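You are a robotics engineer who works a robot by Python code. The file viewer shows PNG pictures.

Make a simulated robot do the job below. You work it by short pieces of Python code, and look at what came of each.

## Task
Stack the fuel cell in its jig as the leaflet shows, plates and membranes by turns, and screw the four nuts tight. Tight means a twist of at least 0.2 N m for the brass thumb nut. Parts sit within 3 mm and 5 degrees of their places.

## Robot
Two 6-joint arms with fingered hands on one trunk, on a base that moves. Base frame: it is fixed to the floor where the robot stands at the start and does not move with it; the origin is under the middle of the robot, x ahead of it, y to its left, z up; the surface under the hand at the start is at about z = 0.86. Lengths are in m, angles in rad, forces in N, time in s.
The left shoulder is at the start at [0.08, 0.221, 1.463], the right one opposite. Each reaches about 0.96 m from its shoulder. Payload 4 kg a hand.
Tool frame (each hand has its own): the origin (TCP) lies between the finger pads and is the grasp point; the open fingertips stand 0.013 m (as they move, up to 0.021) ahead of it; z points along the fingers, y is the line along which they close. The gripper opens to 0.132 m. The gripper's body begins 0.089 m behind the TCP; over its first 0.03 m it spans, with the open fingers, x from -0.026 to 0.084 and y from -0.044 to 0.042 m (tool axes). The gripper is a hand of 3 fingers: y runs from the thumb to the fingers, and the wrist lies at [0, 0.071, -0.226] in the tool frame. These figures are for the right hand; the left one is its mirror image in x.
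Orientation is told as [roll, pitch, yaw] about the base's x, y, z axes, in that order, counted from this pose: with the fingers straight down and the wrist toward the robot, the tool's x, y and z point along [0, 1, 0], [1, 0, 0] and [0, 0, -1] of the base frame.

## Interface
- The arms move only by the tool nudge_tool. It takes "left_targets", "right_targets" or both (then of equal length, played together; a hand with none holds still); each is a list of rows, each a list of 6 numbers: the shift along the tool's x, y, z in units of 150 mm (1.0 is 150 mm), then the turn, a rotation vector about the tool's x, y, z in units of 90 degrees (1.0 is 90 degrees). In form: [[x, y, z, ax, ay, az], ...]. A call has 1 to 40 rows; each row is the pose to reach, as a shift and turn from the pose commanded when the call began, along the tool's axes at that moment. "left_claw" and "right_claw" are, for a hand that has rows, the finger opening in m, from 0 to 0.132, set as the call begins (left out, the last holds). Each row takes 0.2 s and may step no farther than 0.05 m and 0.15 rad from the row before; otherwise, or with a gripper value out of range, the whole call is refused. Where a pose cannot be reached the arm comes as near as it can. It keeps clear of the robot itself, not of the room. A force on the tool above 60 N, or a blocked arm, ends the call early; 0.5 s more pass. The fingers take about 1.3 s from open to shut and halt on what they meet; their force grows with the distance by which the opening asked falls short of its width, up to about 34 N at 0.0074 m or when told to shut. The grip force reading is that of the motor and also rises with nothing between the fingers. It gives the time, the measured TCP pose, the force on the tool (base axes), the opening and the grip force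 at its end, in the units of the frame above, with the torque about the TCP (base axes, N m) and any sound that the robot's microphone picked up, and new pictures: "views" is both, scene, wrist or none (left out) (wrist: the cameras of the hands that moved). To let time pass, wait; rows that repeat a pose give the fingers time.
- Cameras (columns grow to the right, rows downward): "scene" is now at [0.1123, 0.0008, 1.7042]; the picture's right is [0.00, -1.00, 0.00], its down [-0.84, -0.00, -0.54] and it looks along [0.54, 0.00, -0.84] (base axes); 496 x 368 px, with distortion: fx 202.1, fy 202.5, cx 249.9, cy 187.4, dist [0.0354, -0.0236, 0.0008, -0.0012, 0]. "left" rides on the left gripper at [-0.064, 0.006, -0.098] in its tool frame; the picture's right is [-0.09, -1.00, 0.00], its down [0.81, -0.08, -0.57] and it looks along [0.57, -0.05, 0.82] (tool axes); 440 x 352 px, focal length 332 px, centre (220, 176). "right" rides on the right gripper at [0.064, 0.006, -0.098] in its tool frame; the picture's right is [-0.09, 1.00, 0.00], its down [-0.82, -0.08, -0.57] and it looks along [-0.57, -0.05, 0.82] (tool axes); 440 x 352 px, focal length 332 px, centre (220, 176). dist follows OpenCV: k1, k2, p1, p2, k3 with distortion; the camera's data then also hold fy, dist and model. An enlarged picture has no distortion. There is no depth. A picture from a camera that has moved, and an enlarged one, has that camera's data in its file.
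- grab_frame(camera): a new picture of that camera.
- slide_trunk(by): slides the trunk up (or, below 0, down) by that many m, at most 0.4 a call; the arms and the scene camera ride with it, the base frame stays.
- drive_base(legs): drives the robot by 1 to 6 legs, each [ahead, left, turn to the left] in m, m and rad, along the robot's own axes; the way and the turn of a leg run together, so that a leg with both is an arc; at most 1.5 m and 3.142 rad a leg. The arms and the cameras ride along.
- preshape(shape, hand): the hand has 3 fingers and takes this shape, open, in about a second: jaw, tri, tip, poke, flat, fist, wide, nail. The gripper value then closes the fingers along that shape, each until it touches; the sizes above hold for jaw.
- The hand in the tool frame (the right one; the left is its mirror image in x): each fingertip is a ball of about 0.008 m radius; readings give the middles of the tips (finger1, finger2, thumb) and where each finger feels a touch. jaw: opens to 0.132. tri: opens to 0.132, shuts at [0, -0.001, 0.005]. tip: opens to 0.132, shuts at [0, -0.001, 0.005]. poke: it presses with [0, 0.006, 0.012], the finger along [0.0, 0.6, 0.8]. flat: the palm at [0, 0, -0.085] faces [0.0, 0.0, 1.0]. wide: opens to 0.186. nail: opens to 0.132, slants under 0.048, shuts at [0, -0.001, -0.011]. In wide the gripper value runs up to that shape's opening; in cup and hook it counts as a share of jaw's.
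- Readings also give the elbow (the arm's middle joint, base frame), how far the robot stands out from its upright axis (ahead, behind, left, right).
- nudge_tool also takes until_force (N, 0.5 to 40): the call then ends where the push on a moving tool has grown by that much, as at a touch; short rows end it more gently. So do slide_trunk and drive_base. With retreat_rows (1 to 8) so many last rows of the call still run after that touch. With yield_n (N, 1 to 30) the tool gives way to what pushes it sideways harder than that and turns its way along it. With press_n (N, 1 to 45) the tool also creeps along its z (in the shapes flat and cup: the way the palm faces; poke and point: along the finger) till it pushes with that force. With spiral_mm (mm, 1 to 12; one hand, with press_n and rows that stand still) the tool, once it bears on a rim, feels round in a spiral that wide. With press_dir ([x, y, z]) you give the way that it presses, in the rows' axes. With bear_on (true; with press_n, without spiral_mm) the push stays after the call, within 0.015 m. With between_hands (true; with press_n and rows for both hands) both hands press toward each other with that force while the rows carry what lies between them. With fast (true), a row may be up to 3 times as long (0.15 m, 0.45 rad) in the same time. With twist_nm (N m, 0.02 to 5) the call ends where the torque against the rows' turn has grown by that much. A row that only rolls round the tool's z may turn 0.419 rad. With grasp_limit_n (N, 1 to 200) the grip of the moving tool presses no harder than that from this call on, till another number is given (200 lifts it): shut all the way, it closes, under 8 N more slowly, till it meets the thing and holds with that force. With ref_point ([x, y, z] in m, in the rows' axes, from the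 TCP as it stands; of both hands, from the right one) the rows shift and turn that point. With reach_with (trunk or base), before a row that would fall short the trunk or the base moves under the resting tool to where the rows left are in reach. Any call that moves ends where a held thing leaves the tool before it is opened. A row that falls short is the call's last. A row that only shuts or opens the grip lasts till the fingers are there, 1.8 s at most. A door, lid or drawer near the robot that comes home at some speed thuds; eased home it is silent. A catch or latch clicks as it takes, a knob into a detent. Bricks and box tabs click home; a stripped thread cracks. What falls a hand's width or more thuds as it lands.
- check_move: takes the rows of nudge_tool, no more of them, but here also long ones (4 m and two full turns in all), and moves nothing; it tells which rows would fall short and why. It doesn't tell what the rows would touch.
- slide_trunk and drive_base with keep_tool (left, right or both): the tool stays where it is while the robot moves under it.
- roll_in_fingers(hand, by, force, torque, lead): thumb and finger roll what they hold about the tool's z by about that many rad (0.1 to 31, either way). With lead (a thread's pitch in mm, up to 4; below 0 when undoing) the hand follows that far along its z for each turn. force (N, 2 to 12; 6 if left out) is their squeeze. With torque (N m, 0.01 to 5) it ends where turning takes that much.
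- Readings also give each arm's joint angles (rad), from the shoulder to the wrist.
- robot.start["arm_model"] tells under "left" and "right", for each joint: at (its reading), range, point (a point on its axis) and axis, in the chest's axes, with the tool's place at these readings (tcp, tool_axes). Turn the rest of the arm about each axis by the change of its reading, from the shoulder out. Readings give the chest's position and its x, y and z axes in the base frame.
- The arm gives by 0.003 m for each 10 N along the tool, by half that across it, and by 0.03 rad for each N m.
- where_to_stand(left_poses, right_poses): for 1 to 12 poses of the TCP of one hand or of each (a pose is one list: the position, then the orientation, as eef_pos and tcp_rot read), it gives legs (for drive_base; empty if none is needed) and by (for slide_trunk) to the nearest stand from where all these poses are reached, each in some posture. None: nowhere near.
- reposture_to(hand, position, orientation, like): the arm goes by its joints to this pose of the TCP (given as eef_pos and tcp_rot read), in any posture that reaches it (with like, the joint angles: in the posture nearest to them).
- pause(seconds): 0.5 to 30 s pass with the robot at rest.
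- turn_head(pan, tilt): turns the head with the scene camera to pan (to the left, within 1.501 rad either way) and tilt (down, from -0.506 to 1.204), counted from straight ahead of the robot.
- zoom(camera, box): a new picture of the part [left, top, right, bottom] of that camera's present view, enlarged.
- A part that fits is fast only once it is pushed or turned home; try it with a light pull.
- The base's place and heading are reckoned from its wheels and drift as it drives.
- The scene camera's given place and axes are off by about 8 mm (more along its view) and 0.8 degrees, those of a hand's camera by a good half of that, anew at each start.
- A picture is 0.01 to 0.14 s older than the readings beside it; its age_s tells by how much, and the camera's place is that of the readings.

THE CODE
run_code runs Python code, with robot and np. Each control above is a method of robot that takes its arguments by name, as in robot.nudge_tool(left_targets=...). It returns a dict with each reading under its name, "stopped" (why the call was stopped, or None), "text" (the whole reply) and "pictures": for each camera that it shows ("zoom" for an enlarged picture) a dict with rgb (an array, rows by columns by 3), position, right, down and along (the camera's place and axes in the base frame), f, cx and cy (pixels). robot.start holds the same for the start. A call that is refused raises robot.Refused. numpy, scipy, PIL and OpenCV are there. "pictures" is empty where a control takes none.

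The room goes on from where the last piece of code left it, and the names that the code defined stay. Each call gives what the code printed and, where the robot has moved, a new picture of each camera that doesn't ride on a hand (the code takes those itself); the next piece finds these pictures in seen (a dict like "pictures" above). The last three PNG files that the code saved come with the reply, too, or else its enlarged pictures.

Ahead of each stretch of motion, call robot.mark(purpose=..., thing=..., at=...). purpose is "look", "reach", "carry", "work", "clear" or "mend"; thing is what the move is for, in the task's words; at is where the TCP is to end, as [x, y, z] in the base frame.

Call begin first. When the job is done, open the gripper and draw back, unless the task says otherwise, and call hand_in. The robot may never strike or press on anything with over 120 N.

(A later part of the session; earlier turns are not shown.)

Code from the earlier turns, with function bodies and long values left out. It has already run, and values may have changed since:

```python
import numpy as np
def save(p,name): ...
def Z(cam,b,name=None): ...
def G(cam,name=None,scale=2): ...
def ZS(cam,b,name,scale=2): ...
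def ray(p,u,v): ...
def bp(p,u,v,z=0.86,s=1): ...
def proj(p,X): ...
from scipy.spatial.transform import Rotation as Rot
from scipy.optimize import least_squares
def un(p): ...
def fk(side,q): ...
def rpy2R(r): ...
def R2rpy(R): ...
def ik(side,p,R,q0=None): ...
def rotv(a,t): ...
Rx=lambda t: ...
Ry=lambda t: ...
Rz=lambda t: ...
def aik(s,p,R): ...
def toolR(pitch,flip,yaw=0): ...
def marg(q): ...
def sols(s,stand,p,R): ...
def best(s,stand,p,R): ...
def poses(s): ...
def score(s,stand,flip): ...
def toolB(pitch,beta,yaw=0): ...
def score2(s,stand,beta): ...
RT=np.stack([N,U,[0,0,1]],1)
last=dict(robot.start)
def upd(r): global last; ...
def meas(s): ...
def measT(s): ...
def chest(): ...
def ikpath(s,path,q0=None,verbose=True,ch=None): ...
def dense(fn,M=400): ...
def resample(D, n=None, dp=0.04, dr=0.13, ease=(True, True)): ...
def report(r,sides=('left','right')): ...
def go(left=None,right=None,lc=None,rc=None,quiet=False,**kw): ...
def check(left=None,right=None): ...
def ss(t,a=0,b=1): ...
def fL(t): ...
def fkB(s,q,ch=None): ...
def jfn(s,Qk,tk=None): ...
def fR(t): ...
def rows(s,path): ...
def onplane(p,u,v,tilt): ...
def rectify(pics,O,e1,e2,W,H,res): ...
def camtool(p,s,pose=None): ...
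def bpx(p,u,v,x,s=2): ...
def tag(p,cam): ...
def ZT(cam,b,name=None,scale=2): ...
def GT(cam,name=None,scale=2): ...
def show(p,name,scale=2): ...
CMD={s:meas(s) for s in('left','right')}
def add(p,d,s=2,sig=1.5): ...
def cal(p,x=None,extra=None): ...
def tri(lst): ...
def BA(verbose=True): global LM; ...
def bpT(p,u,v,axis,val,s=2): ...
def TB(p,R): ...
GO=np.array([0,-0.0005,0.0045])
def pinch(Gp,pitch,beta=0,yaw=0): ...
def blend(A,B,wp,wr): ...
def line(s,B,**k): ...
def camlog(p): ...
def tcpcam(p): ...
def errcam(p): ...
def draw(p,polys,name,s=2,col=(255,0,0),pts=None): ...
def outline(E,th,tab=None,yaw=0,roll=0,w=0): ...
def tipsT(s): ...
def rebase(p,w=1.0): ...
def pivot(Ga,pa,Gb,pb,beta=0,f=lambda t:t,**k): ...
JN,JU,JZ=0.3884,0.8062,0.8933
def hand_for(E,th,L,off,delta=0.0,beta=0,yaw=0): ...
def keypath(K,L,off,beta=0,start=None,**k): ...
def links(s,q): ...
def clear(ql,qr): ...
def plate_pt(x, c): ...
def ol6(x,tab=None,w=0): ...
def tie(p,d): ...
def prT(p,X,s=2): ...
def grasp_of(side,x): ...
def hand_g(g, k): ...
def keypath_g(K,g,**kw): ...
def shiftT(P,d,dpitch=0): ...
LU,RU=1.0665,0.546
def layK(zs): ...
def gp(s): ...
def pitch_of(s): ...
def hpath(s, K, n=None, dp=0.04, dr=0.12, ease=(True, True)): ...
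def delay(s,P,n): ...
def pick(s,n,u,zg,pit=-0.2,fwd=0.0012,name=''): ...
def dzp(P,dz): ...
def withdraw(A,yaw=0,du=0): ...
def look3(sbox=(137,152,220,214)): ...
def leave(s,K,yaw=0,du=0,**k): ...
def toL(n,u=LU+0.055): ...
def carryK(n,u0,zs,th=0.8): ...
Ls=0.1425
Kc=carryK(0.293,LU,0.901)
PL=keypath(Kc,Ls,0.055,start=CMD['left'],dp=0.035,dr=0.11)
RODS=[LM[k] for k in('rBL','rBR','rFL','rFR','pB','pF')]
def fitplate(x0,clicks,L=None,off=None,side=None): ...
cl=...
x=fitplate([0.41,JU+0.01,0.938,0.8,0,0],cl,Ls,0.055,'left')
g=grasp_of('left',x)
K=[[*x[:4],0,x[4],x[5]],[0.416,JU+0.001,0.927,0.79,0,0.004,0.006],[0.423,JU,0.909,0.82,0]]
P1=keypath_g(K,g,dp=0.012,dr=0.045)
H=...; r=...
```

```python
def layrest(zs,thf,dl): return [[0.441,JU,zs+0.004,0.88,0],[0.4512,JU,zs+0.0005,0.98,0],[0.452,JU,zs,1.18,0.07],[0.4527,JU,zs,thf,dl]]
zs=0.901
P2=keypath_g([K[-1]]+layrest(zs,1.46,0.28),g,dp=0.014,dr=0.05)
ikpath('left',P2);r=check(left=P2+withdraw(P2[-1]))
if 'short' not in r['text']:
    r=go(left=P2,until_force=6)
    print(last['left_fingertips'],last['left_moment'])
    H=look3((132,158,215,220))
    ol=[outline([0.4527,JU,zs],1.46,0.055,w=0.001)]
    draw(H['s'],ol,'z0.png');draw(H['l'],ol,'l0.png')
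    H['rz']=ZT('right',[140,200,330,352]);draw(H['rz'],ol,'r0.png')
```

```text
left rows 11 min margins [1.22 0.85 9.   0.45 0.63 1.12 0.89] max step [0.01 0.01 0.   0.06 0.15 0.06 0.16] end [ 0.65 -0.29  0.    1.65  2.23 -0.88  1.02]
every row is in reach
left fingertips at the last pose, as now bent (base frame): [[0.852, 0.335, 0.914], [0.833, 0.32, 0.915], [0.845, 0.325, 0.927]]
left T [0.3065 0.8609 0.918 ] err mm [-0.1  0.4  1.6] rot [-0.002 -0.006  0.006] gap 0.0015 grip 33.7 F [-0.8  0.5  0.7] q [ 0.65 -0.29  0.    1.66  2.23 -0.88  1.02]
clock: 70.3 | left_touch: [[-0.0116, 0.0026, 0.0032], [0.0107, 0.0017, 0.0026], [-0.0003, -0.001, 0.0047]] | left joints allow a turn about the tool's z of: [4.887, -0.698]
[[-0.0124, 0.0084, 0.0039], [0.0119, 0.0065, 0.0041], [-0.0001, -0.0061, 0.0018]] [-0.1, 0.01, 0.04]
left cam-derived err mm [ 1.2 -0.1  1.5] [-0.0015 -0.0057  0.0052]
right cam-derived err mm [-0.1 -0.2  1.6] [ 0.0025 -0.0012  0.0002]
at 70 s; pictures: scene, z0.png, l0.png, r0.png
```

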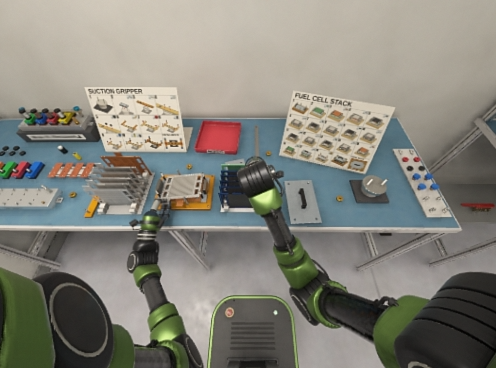

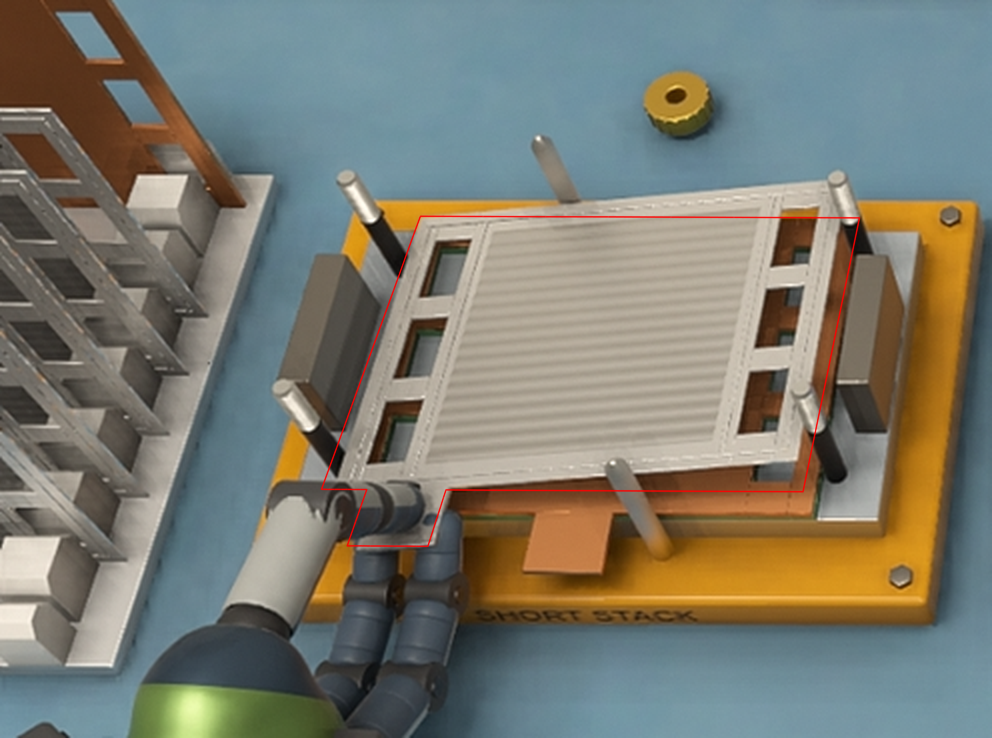

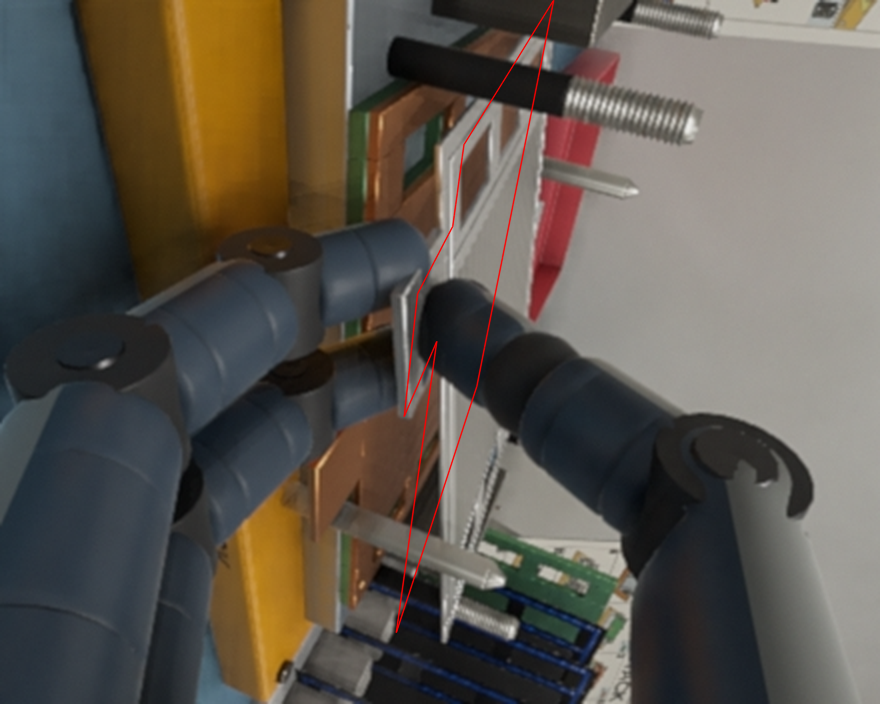

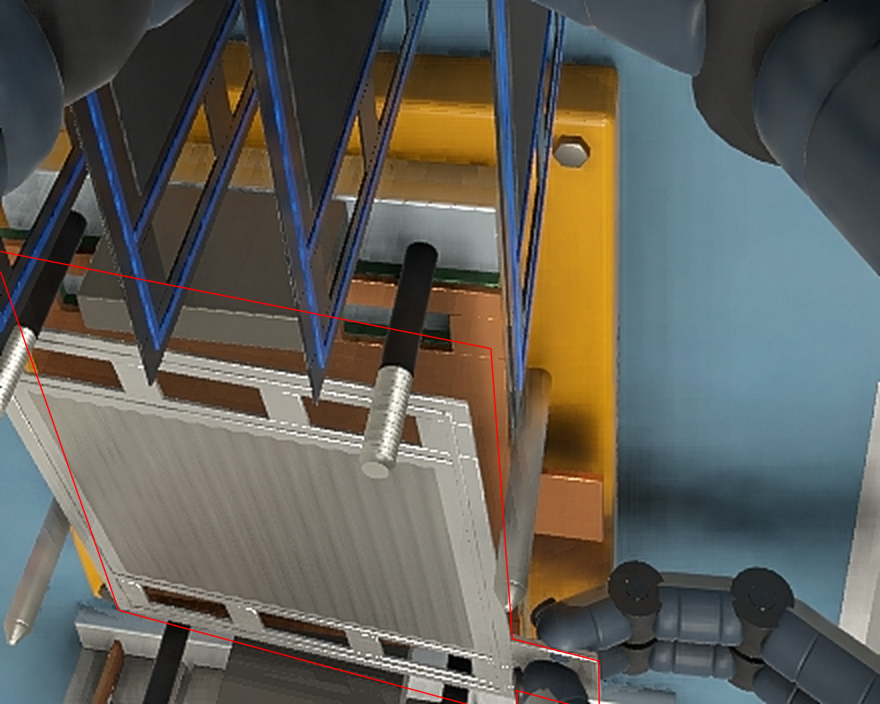

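```python
tie(H['s'],dict(rBR=(838,178),rFR=(803,389),rBL=(347,177),pB=(541,140),pF=(616,464),rFL=(282,388)))
tie(H['rz'],dict(rFR=(375,469),pB=(12,643),pF=(510,607)))
tie(H['l'],dict(rFL=(697,125),pB=(639,191),pF=(506,578),rFR=(516,628)))
cl=[(H['s'],(0,-.085,0),(836,181)),(H['s'],(0,.085,0),(420,217)),(H['s'],(0,-.085,.13),(797,460)),(H['s'],(0,.041,.154),(430,546)),(H['l'],(0,.069,.154),(398,294)),(H['l'],(0,.041,.154),(404,416)),(H['l'],(0,-.085,.13),(443,641)),(H['l'],(0,.085,.13),(440,146)),(H['rz'],(0,-.085,.13),(468,400))]
x=fitplate([0.4527,JU,0.91,1.46,0,-0.1],cl,Ls,0.055,'left')
def gaps(x):
    Rp=Rz(x[4])@Rx(x[5])@Ry(-x[3]);nn=Rp[:,0]
    for k in('rBL','rBR','rFL','rFR','pB','pF'):
        P=LM[k].copy();P[2]=x[2]-((P[0]-x[0])*nn[0]+(P[1]-x[1])*nn[1])/nn[2];c=Rp.T@(P-x[:3])
        gap=abs(c[1])-0.085-0.004 if k[0]=='r' else (-c[2]-0.004 if k=='pB' else c[2]-0.134)
        print(k,'z %.3f gap %.1f mm'%(P[2],gap*1000),end='; ')
    print()
gaps(x)
draw(H['s'],[ol6(x,0.055)],'z0.png');draw(H['l'],[ol6(x,0.055)],'l0.png')
```

```text
scene landmark offsets [[0.7, 1.0], [1.4, 0.7], [1.2, 0.3], [2.4, 2.3], [2.4, 3.2], [-0.2, 2.1]]
right landmark offsets [[1.5, 1.9], [1.1, 1.4], [3.9, 0.0]]
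left landmark offsets [[6.0, -5.1], [5.9, -2.1], [3.2, -5.3], [2.6, -2.5]]
fit E [0.4546 0.8073 0.912 ] th,yaw,roll [ 1.4985  0.0249 -0.1138] res [11.  -0.8 -0.8  0.5  0.6  3.5  4.4  1.7 -0.2 -0.   0.9  0.6  1.2 -4.   0.1 -1.7  0.4  0.3]
 side offsets mm: rear edge 1.1, front edge -1.1
 grip [-0.0006  0.0557  0.1426] rel rot (plate axes) [-0.079  0.299 -0.084]
rBL z 0.903 gap 0.9 mm; rBR z 0.924 gap 2.1 mm; rFL z 0.909 gap 2.0 mm; rFR z 0.930 gap 0.6 mm; pB z 0.909 gap -0.1 mm; pF z 0.925 gap 2.8 mm;
at 70 s; pictures: z0.png, l0.png
```

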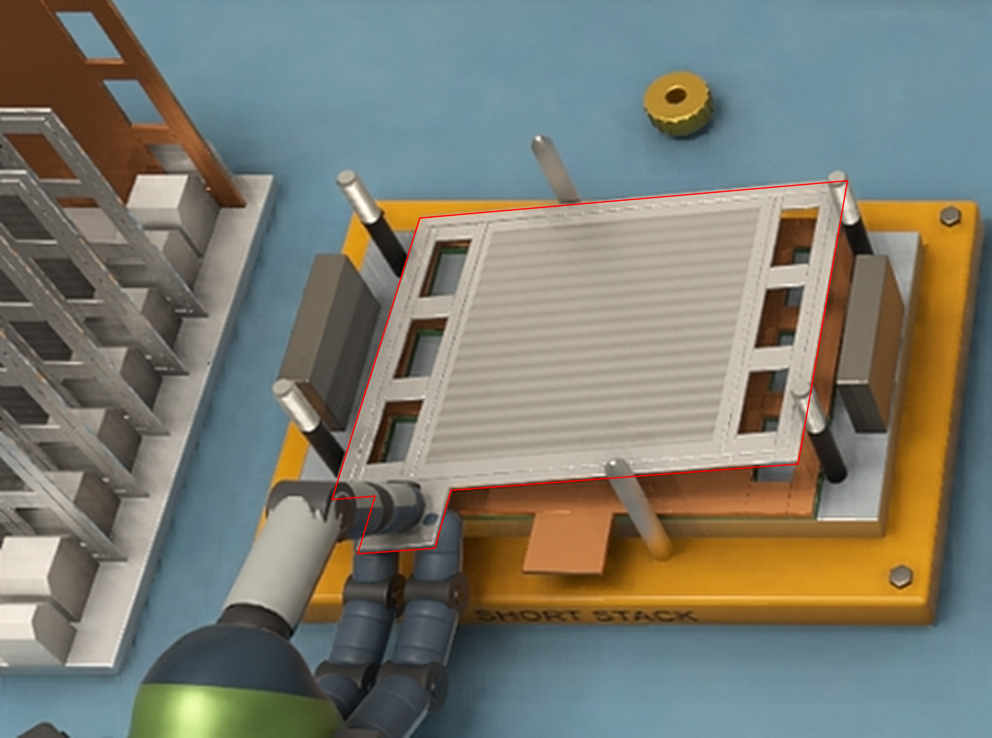

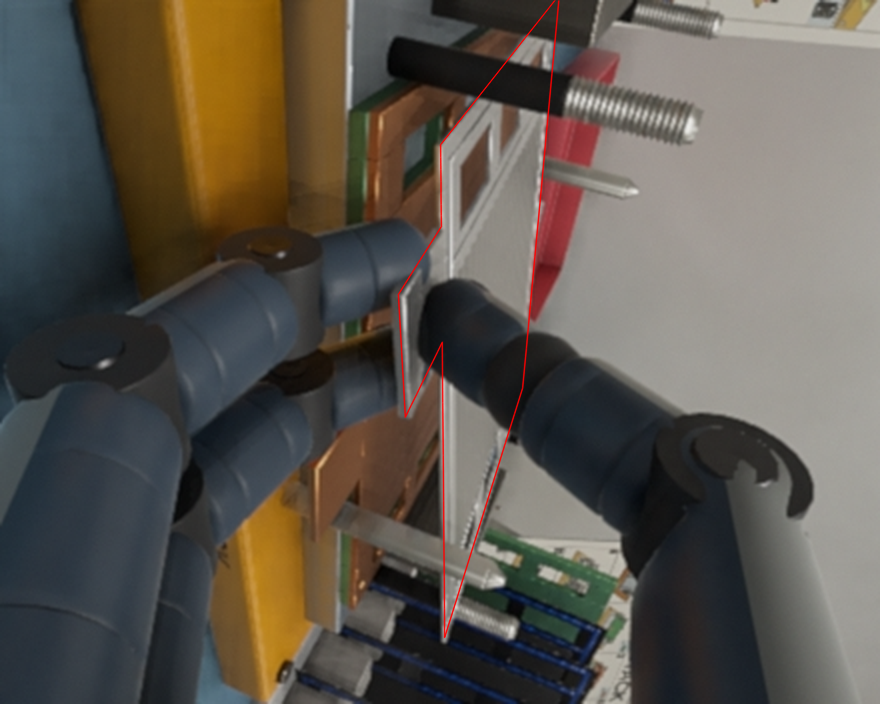

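```python
robot.mark(purpose='mend',thing='first steel plate',at=list(CMD['left'][0]))
def yawT(P,a):
    p,R=P;R2=Rz(a)@R;return p+R@GO-R2@GO,R2
A=CMD['left'];B=yawT(shiftT(A,[-0.0005,0.002,0]),-0.02)
r=go(left=[blend(A,B,0.5,0.5),B]);print(last['left_fingertips'],last['left_moment'])
H=look3((132,158,215,220))
ol=[outline([0.4527,JU,zs],1.46,0.055,w=0.001)]
draw(H['s'],ol,'z0.png');draw(H['l'],ol,'l0.png')
```

```text
left T [0.3065 0.8627 0.917 ] err mm [0.4 0.1 0.6] rot [-0.     0.001  0.   ] gap 0.0013 grip 33.5 F [0.8 0.1 0.1] q [ 0.68 -0.28  0.    1.66  2.18 -0.92  1.06]
clock: 71.5 | left_touch: [[-0.0119, 0.0023, 0.004], [0.0119, 0.0021, 0.0027], [0.0007, -0.0018, 0.0041]] | left joints allow a turn about the tool's z of: [4.887, -0.873]
[[-0.0117, 0.0067, 0.0039], [0.0119, 0.0071, 0.0042], [-0.0001, -0.0061, 0.0018]] [0.03, -0.09, 0.03]
left cam-derived err mm [ 1.7  1.8 -0.3] [-0.0014  0.0021  0.0028]
right cam-derived err mm [ 0.1 -0.1  1.5] [ 0.0024 -0.001   0.0002]
at 71 s; pictures: scene, z0.png, l0.png
```

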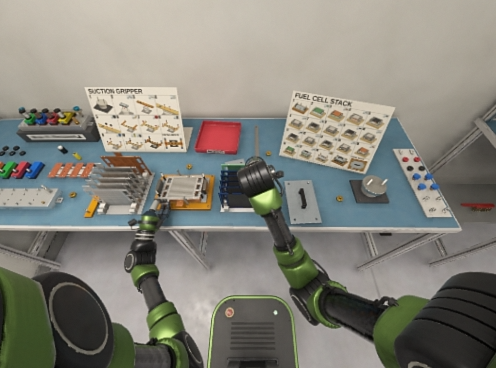

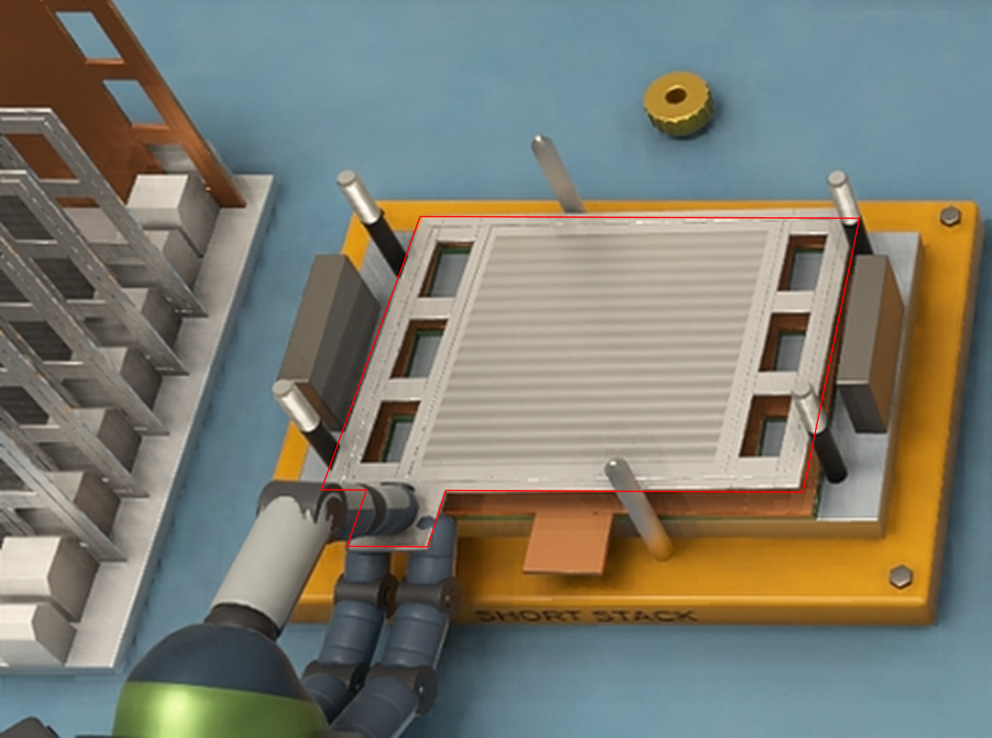

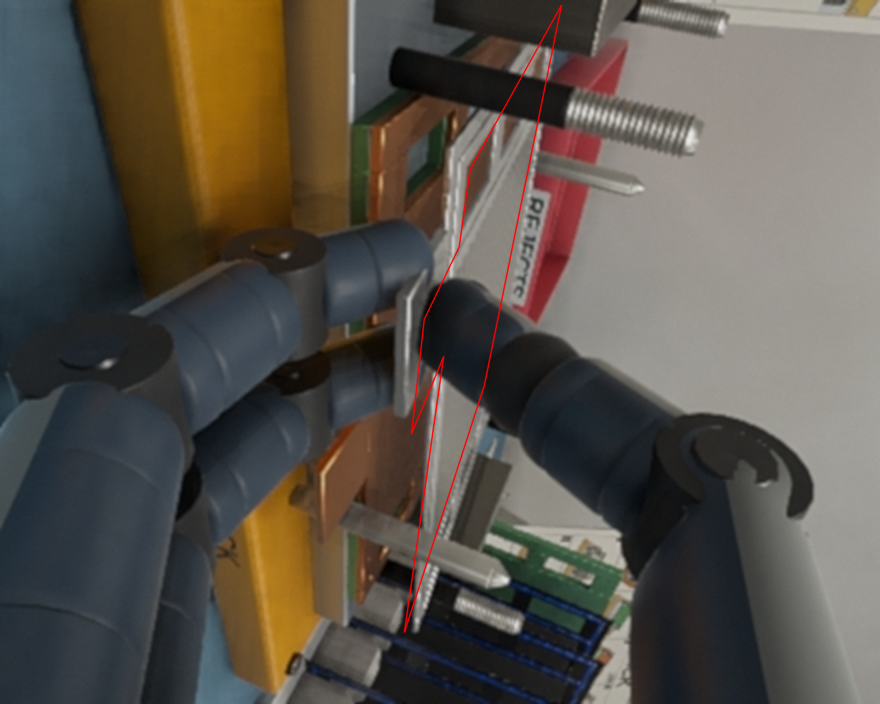

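```python
def toL(n,u=LU+0.055): return [[0.264,0.915,0.965,-1.08],[0.255,0.995,1.028,-0.78],[n-0.03,u-0.035,1.06,-0.33],[n-0.0012,u,1.038,-0.17]]
def release_and_go(s,K,name,nxt,yaw=0,du=0,gap=0.008):
    P=leave(s,K,yaw,du);ikpath(s,P);r=check(**{s:P})
    if 'short' in r['text']: return False
    robot.mark(purpose='clear',thing=name,at=list(P[4][0]))
    go(**{s:[CMD[s]],('lc' if s=='left' else 'rc'):gap})
    robot.mark(purpose='reach',thing=nxt,at=list(P[-1][0]))
    go(**{s:P});return True
if release_and_go('left',toL(0.320),'first steel plate','second steel plate'):
    H=look3((132,158,215,220))
    ol=[outline([JN+0.065,JU,0.902],np.pi/2,0.055)]
    draw(H['s'],ol,'z0.png');draw(H['r'],[outline([0.3077,RU,0.868],0.031,-0.055),outline([0.3347,RU,0.868],0,-0.055)],'r0.png')
    H['rz']=ZT('right',[140,200,330,352]);draw(H['rz'],ol,'z1.png')
```

```text
left rows 17 min margins [0.86 0.81 9.   0.48 0.67 0.51 0.53] max step [0.08 0.12 0.   0.13 0.2  0.09 0.22] end [ 0.86  0.52  0.    1.62  0.62 -1.49  2.44]
every row is in reach
left fingertips at the last pose, as now bent (base frame): [[1.076, 0.473, 1.038], [1.058, 0.458, 1.037], [1.075, 0.456, 1.042]]
left T [0.3065 0.8622 0.9167] err mm [ 0.4 -0.4  0.3] rot [-0.002  0.001  0.002] gap 0.0066 grip 0.0 F [ 0.7  0.4 -0.8] q [ 0.68 -0.28  0.    1.66  2.18 -0.92  1.06]
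clock: 72.3 | left_mean force: [0.01, -0.05, -0.17] | left_touch: [-, [0.0113, 0.0035, 0.003], -] | right_mean force: [-0.35, -0.25, -0.14] | left joints allow a turn about the tool's z of: [4.887, -0.873]
left T [0.3162 1.1213 1.0423] err mm [-1.4 -0.2 -0.1] rot [0.002 0.    0.004] gap 0.0081 grip 0.1 F [ 0.6 -0.2  0.4] q [ 0.87  0.51  0.    1.64  0.62 -1.51  2.44]
clock: 76.4 | left joints allow a turn about the tool's z of: [0.873, -0.524]
left cam-derived err mm [-0.9  0.4  1.6] [ 0.0026 -0.0011  0.0021]
right cam-derived err mm [-0.2  0.1  1.5] [ 0.0019 -0.0009  0.0002]
at 76 s; pictures: scene, z0.png, r0.png, z1.png
```

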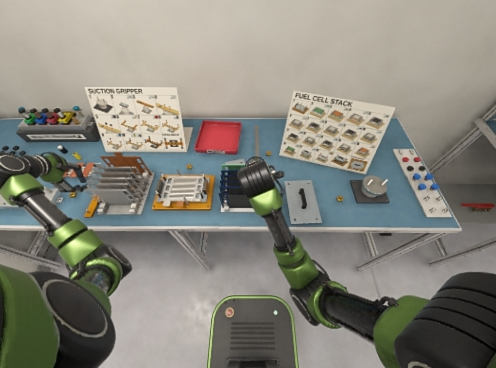

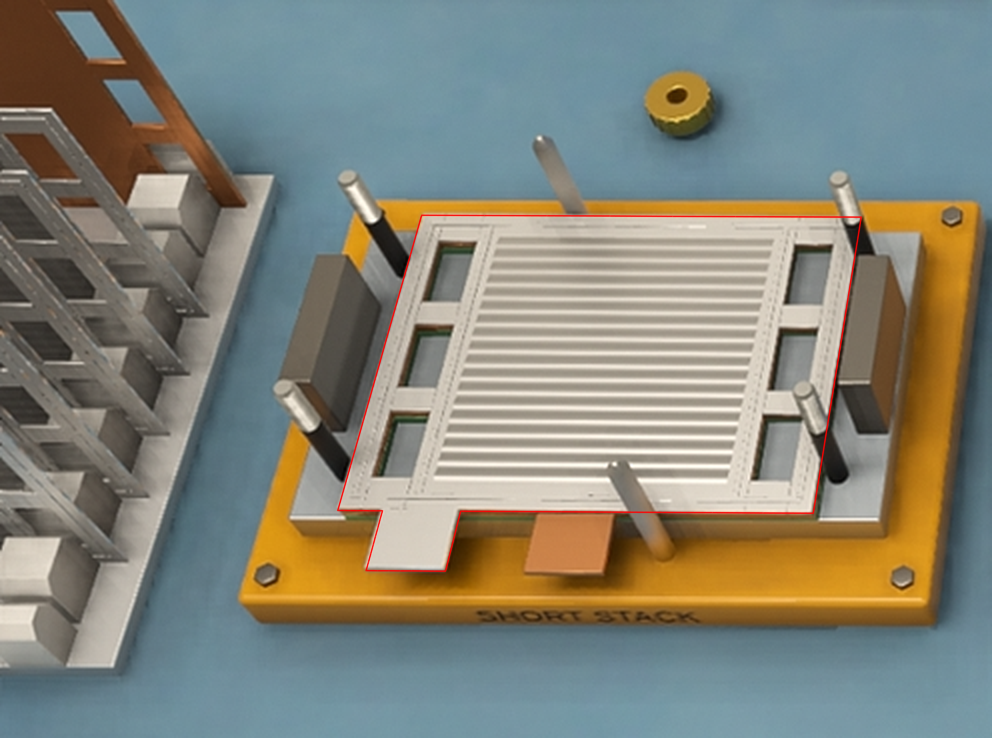

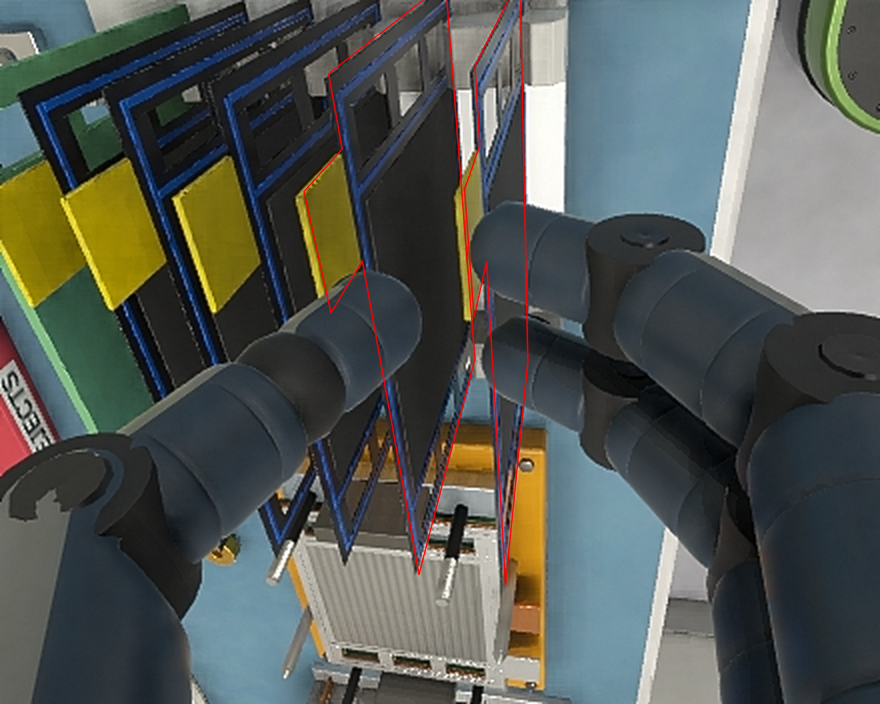

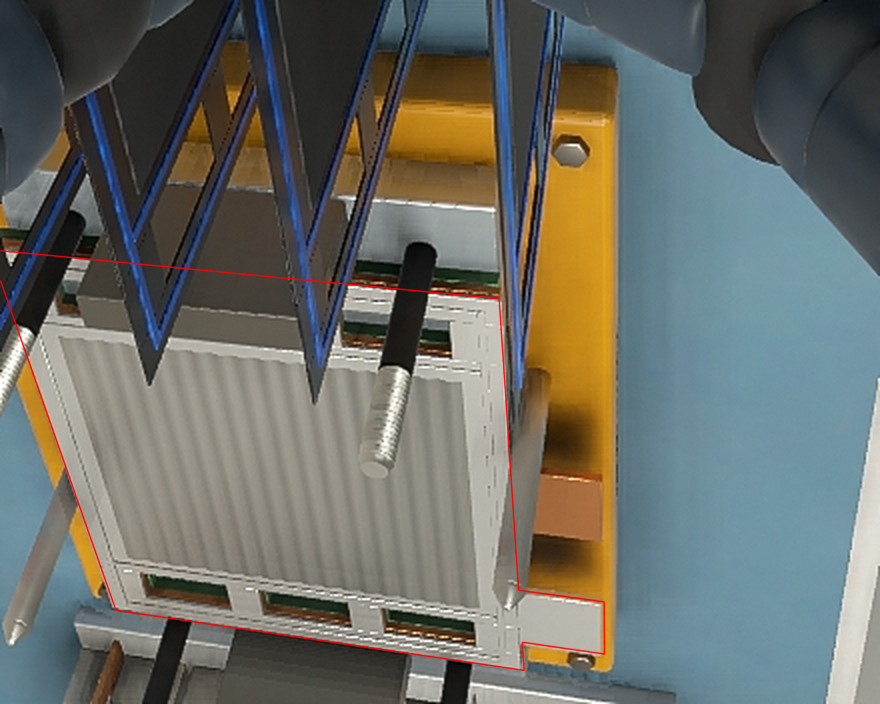

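```python
def carry(s,n,zg,Ezb,off,zs,th=0.8,comp=0.0):
    u0=LU if s=='left' else RU
    L=zg-Ezb;pit=pitch_of(s);G0=gp(s)
    P0=pivot(G0,pit,[n-0.002,u0+off,zg+0.015],0.0,dp=0.007,dr=0.1,ease=(True,False))
    Kc=carryK(n,u0,zs,th);Kc[0][2]=Ezb+0.015
    P1=keypath(Kc,L,off,dp=0.035,dr=0.11,ease=(True,True))
    if comp:
        m=len(P1);P1=[(lambda R2:(p+R@GO-R2@GO,R2))(R@Ry(comp*ss((i+1)/m,0.25,0.8))) for i,(p,R) in enumerate(P1)]
    return P0+P1,Kc[-1],L
def hoverlook(s,k,off):
    H=look3((128,150,211,212) if s=='left' else (136,150,219,212))
    ol=[outline(k[:3],k[3],off)]
    draw(H['s'],ol,'z0.png',pts=RODS);draw(H[s[0]],ol,'z1.png',pts=RODS)
    H['o']=ZT('right',[140,200,330,352]) if s=='left' else ZT('left',[110,224,270,352])
    draw(H['o'],ol,'z2.png',pts=RODS)
    return H
rebase(H['r'],0.6)
n=0.3039;zs=0.903
if pick('right',n,RU-0.055,1.0105,name='first membrane'):
    PR,kh,Lm=carry('right',n+0.002,1.0105,0.868,-0.055,zs)
    Q=ikpath('right',PR);print(min(clear(last['left_joint angles'],q) for q in Q));r=check(right=PR)
    if 'short' not in r['text']:
        r=go(right=PR);print(last['right_fingertips'],last['right_moment'])
        H=hoverlook('right',kh,-0.055)
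```

```text
right T [0.3016 0.4916 1.0172] err mm [0.3 0.6 2.4] rot [-0.     0.004  0.002] gap 0.0089 grip 0.1 F [-0.5 -0.4  0.3] q [-0.59  0.13  0.    2.11 -0.45 -1.45 -2.69]
clock: 78.4 | right joints allow a turn about the tool's z of: [1.047, -0.175]
right cam-derived err mm [-1.4 -0.3  1.8] [0.0002 0.0045 0.0006]
right T [0.3027 0.491  1.0168] err mm [0.2 0.  2. ] rot [-0.     0.004  0.002] gap 0.0002 grip 29.8 F [-0.  -0.4  0.5] q [-0.58  0.14  0.    2.11 -0.45 -1.45 -2.69]
clock: 79.2 | right_touch: [[0.0121, 0.0005, 0.007], [-0.011, 0.0009, 0.0074], [-0.0003, -0.0021, 0.0036]] | right joints allow a turn about the tool's z of: [1.047, -0.175]
[[0.0119, 0.0075, 0.0053], [-0.0114, 0.0068, 0.0062], [-0.0009, -0.0093, 0.0053]]
right rows 17 min margins [0.75 1.31 9.   0.25 1.5  0.31 0.24] max step [0.1  0.06 0.   0.14 0.13 0.09 0.11] end [-1.11  0.41  0.    1.46 -1.36 -1.16 -1.93]
0.157528948145314
every row is in reach
right fingertips at the last pose, as now bent (base frame): [[0.766, 0.229, 1.033], [0.785, 0.243, 1.032], [0.783, 0.228, 1.044]]
right T [0.3077 0.7507 1.042 ] err mm [ 1.5 -0.5  1.9] rot [-0.001 -0.001  0.001] gap 0.0008 grip 33.6 F [-0.4 -0.2 -0.5] q [-1.12  0.41  0.    1.48 -1.35 -1.18 -1.94]
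clock: 83.1 | right_touch: [[0.0111, 0.0011, 0.0044], [-0.0106, 0.0007, 0.0039], [0.0, -0.0008, 0.0033]] | right joints allow a turn about the tool's z of: [1.396, -0.698]
[[0.0127, 0.0061, 0.0037], [-0.0115, 0.0062, 0.0036], [0.0001, -0.0059, 0.0023]] [0.01, 0.03, 0.0]
left cam-derived err mm [-0.6  0.2  1.6] [ 0.0029 -0.0018  0.0024]
right cam-derived err mm [ 0.6 -1.   1.9] [-0.0022 -0.0004  0.0007]
at 83 s; pictures: scene, z0.png, z1.png, z2.png
```

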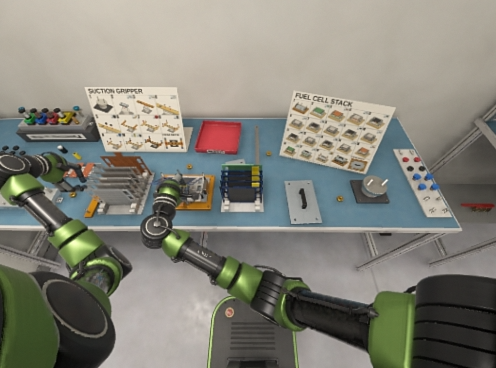

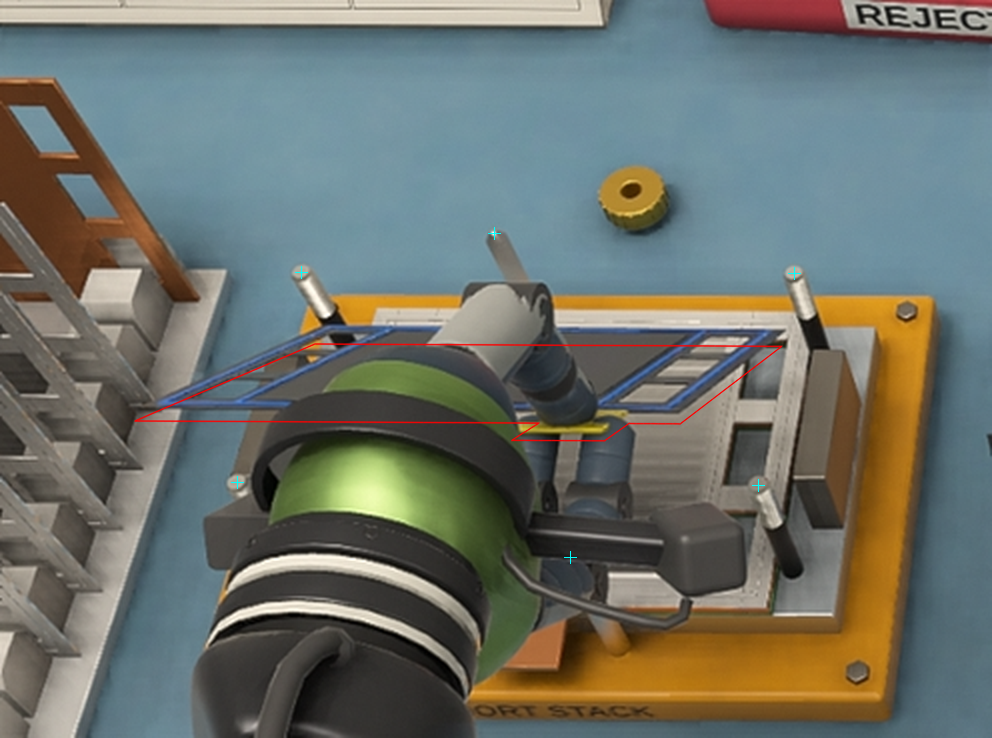

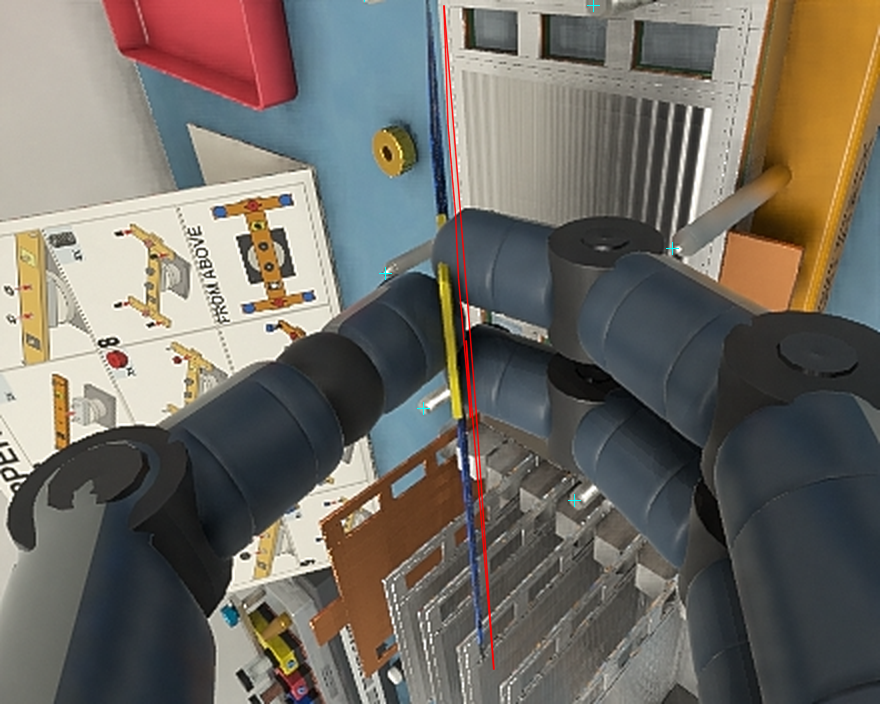

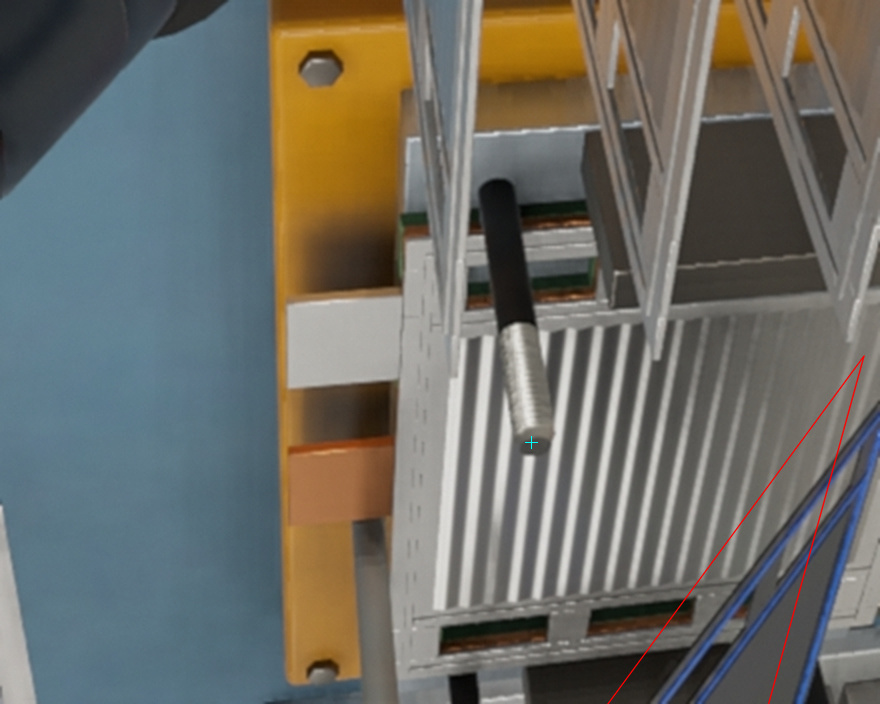

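```python
H['o']=ZT('left',[170,240,310,352],'z2.png');show(H['s'],'z0.png',3)
H['h']=ZT('right',[160,190,320,350],'z1.png')
```

```text
at 83 s; pictures: z2.png, z0.png, z1.png
```

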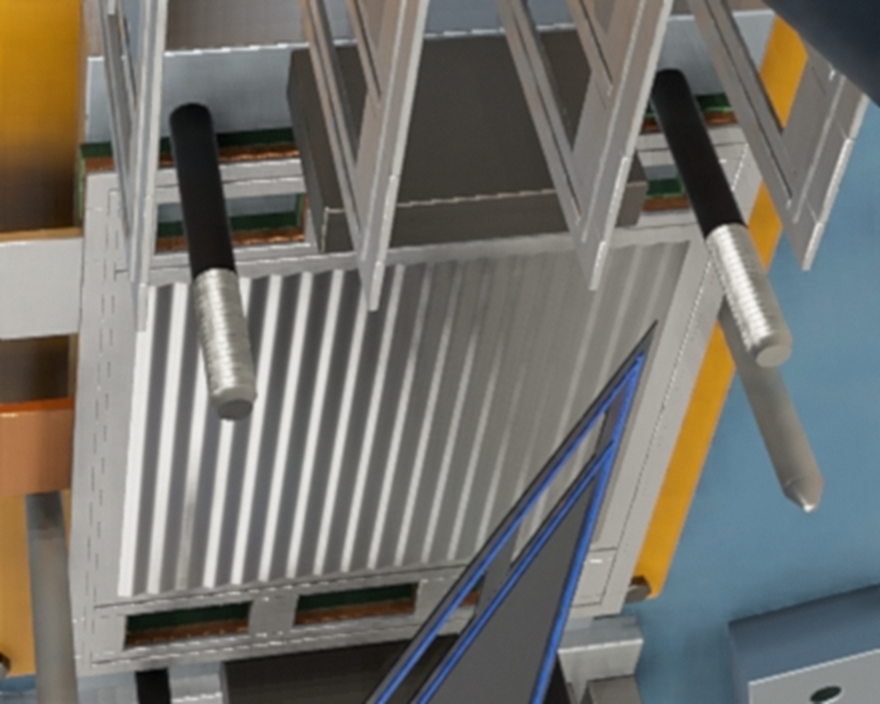

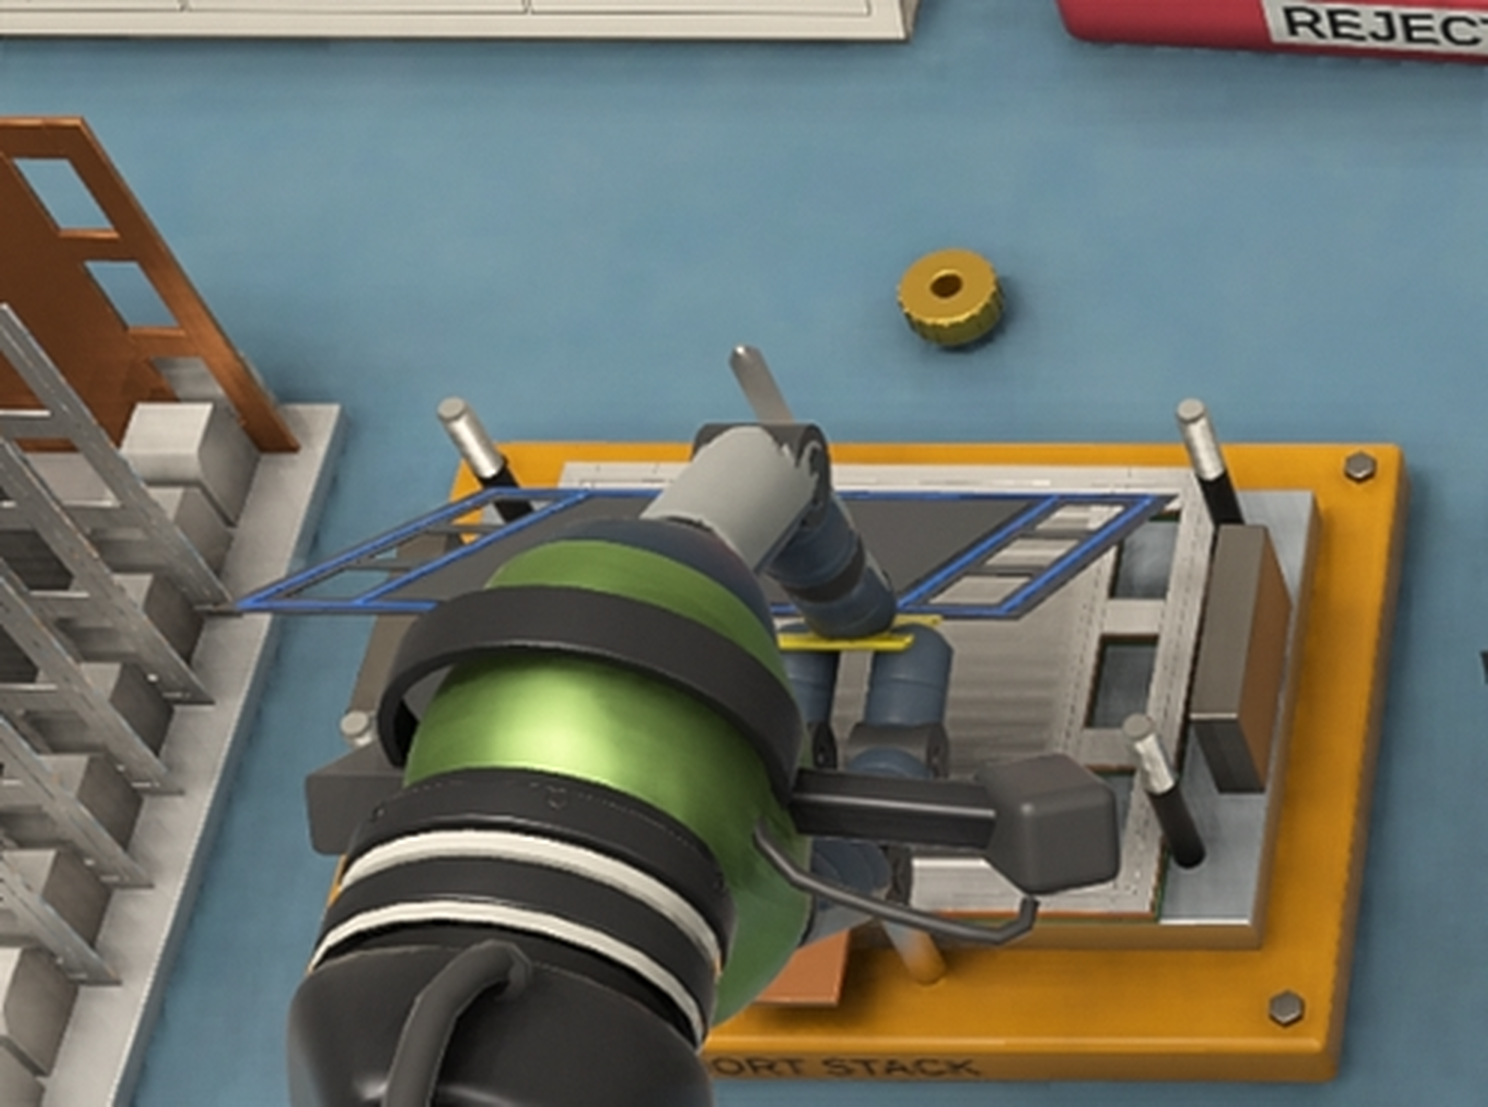

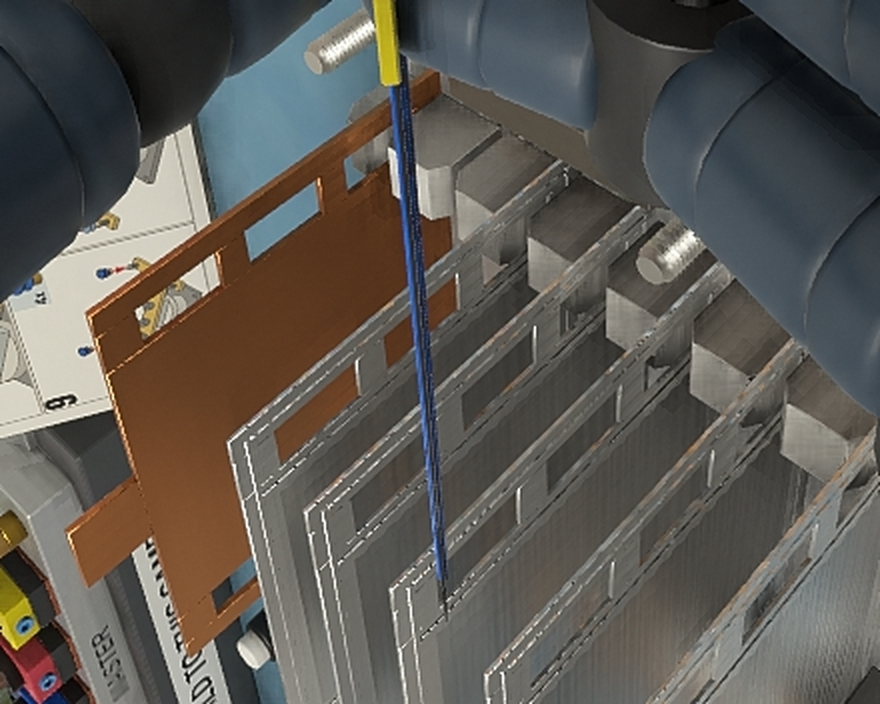

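```python
t3=lambda u,v:((u+.5)/1.5-.5,(v+.5)/1.5-.5)
tie(H['s'],dict(rBR=t3(1191,409),rFR=t3(1137,726),rBL=t3(452,408),pB=t3(741,350),rFL=t3(356,722)))
tie(H['o'],dict(rFL=(233,409),rBL=(771,355),pB=(810,509)))
tie(H['h'],dict(rBL=(313,61),rFL=(650,268)))
tie(H['r'],dict(pB=(386,272),pF=(676,250),rBL=(424,406),rFL=(575,499)))
cl=[(H['s'],(0,-.085,0),t3(1180,495)),(H['s'],(0,.085,0),t3(484,488)),(H['s'],(0,-.085,.13),t3(1020,618)),(H['s'],(0,.085,.13),t3(200,611)),(H['s'],(0,-.069,.154),t3(912,642)),(H['o'],(0,.085,0),(657,320)),(H['h'],(0,.085,.13),(446,616)),(H['h'],(0,-.041,.154),(391,85)),(H['r'],(0,-.069,.154),(443,266))]
x=fitplate([0.415,JU,0.942,0.83,0,0],cl,Lm,-0.055,'right')
draw(H['s'],[ol6(x,-0.055)],'z0.png');draw(H['o'],[ol6(x,-0.055)],'z1.png')
```

```text
scene landmark offsets [[-0.0, -0.1], [-0.4, -0.9], [0.5, -0.0], [-0.2, 0.4], [0.2, -0.7]]
left landmark offsets [[3.8, 4.3], [6.8, 8.6], [11.3, 4.2]]
right landmark offsets [[-1.9, -0.0], [2.8, 4.2]]
right landmark offsets [[0.7, -1.5], [3.8, 2.0], [0.6, -2.0], [0.6, -1.2]]
fit E [0.4178 0.8047 0.9406] th,yaw,roll [ 0.8219 -0.0133 -0.0108] res [-1.4 -0.2 -1.1  0.  -2.2  1.5  4.   0.5 -6.9  3.6 -0.6  1.1  0.1 -0.4 -2.6 -2.8  1.4 15.1]
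 side offsets mm: rear edge -1.5, front edge 0.8
 grip [-0.0026 -0.056   0.144 ] rel rot (plate axes) [0.017 0.022 0.001]
at 83 s; pictures: z0.png, z1.png
```

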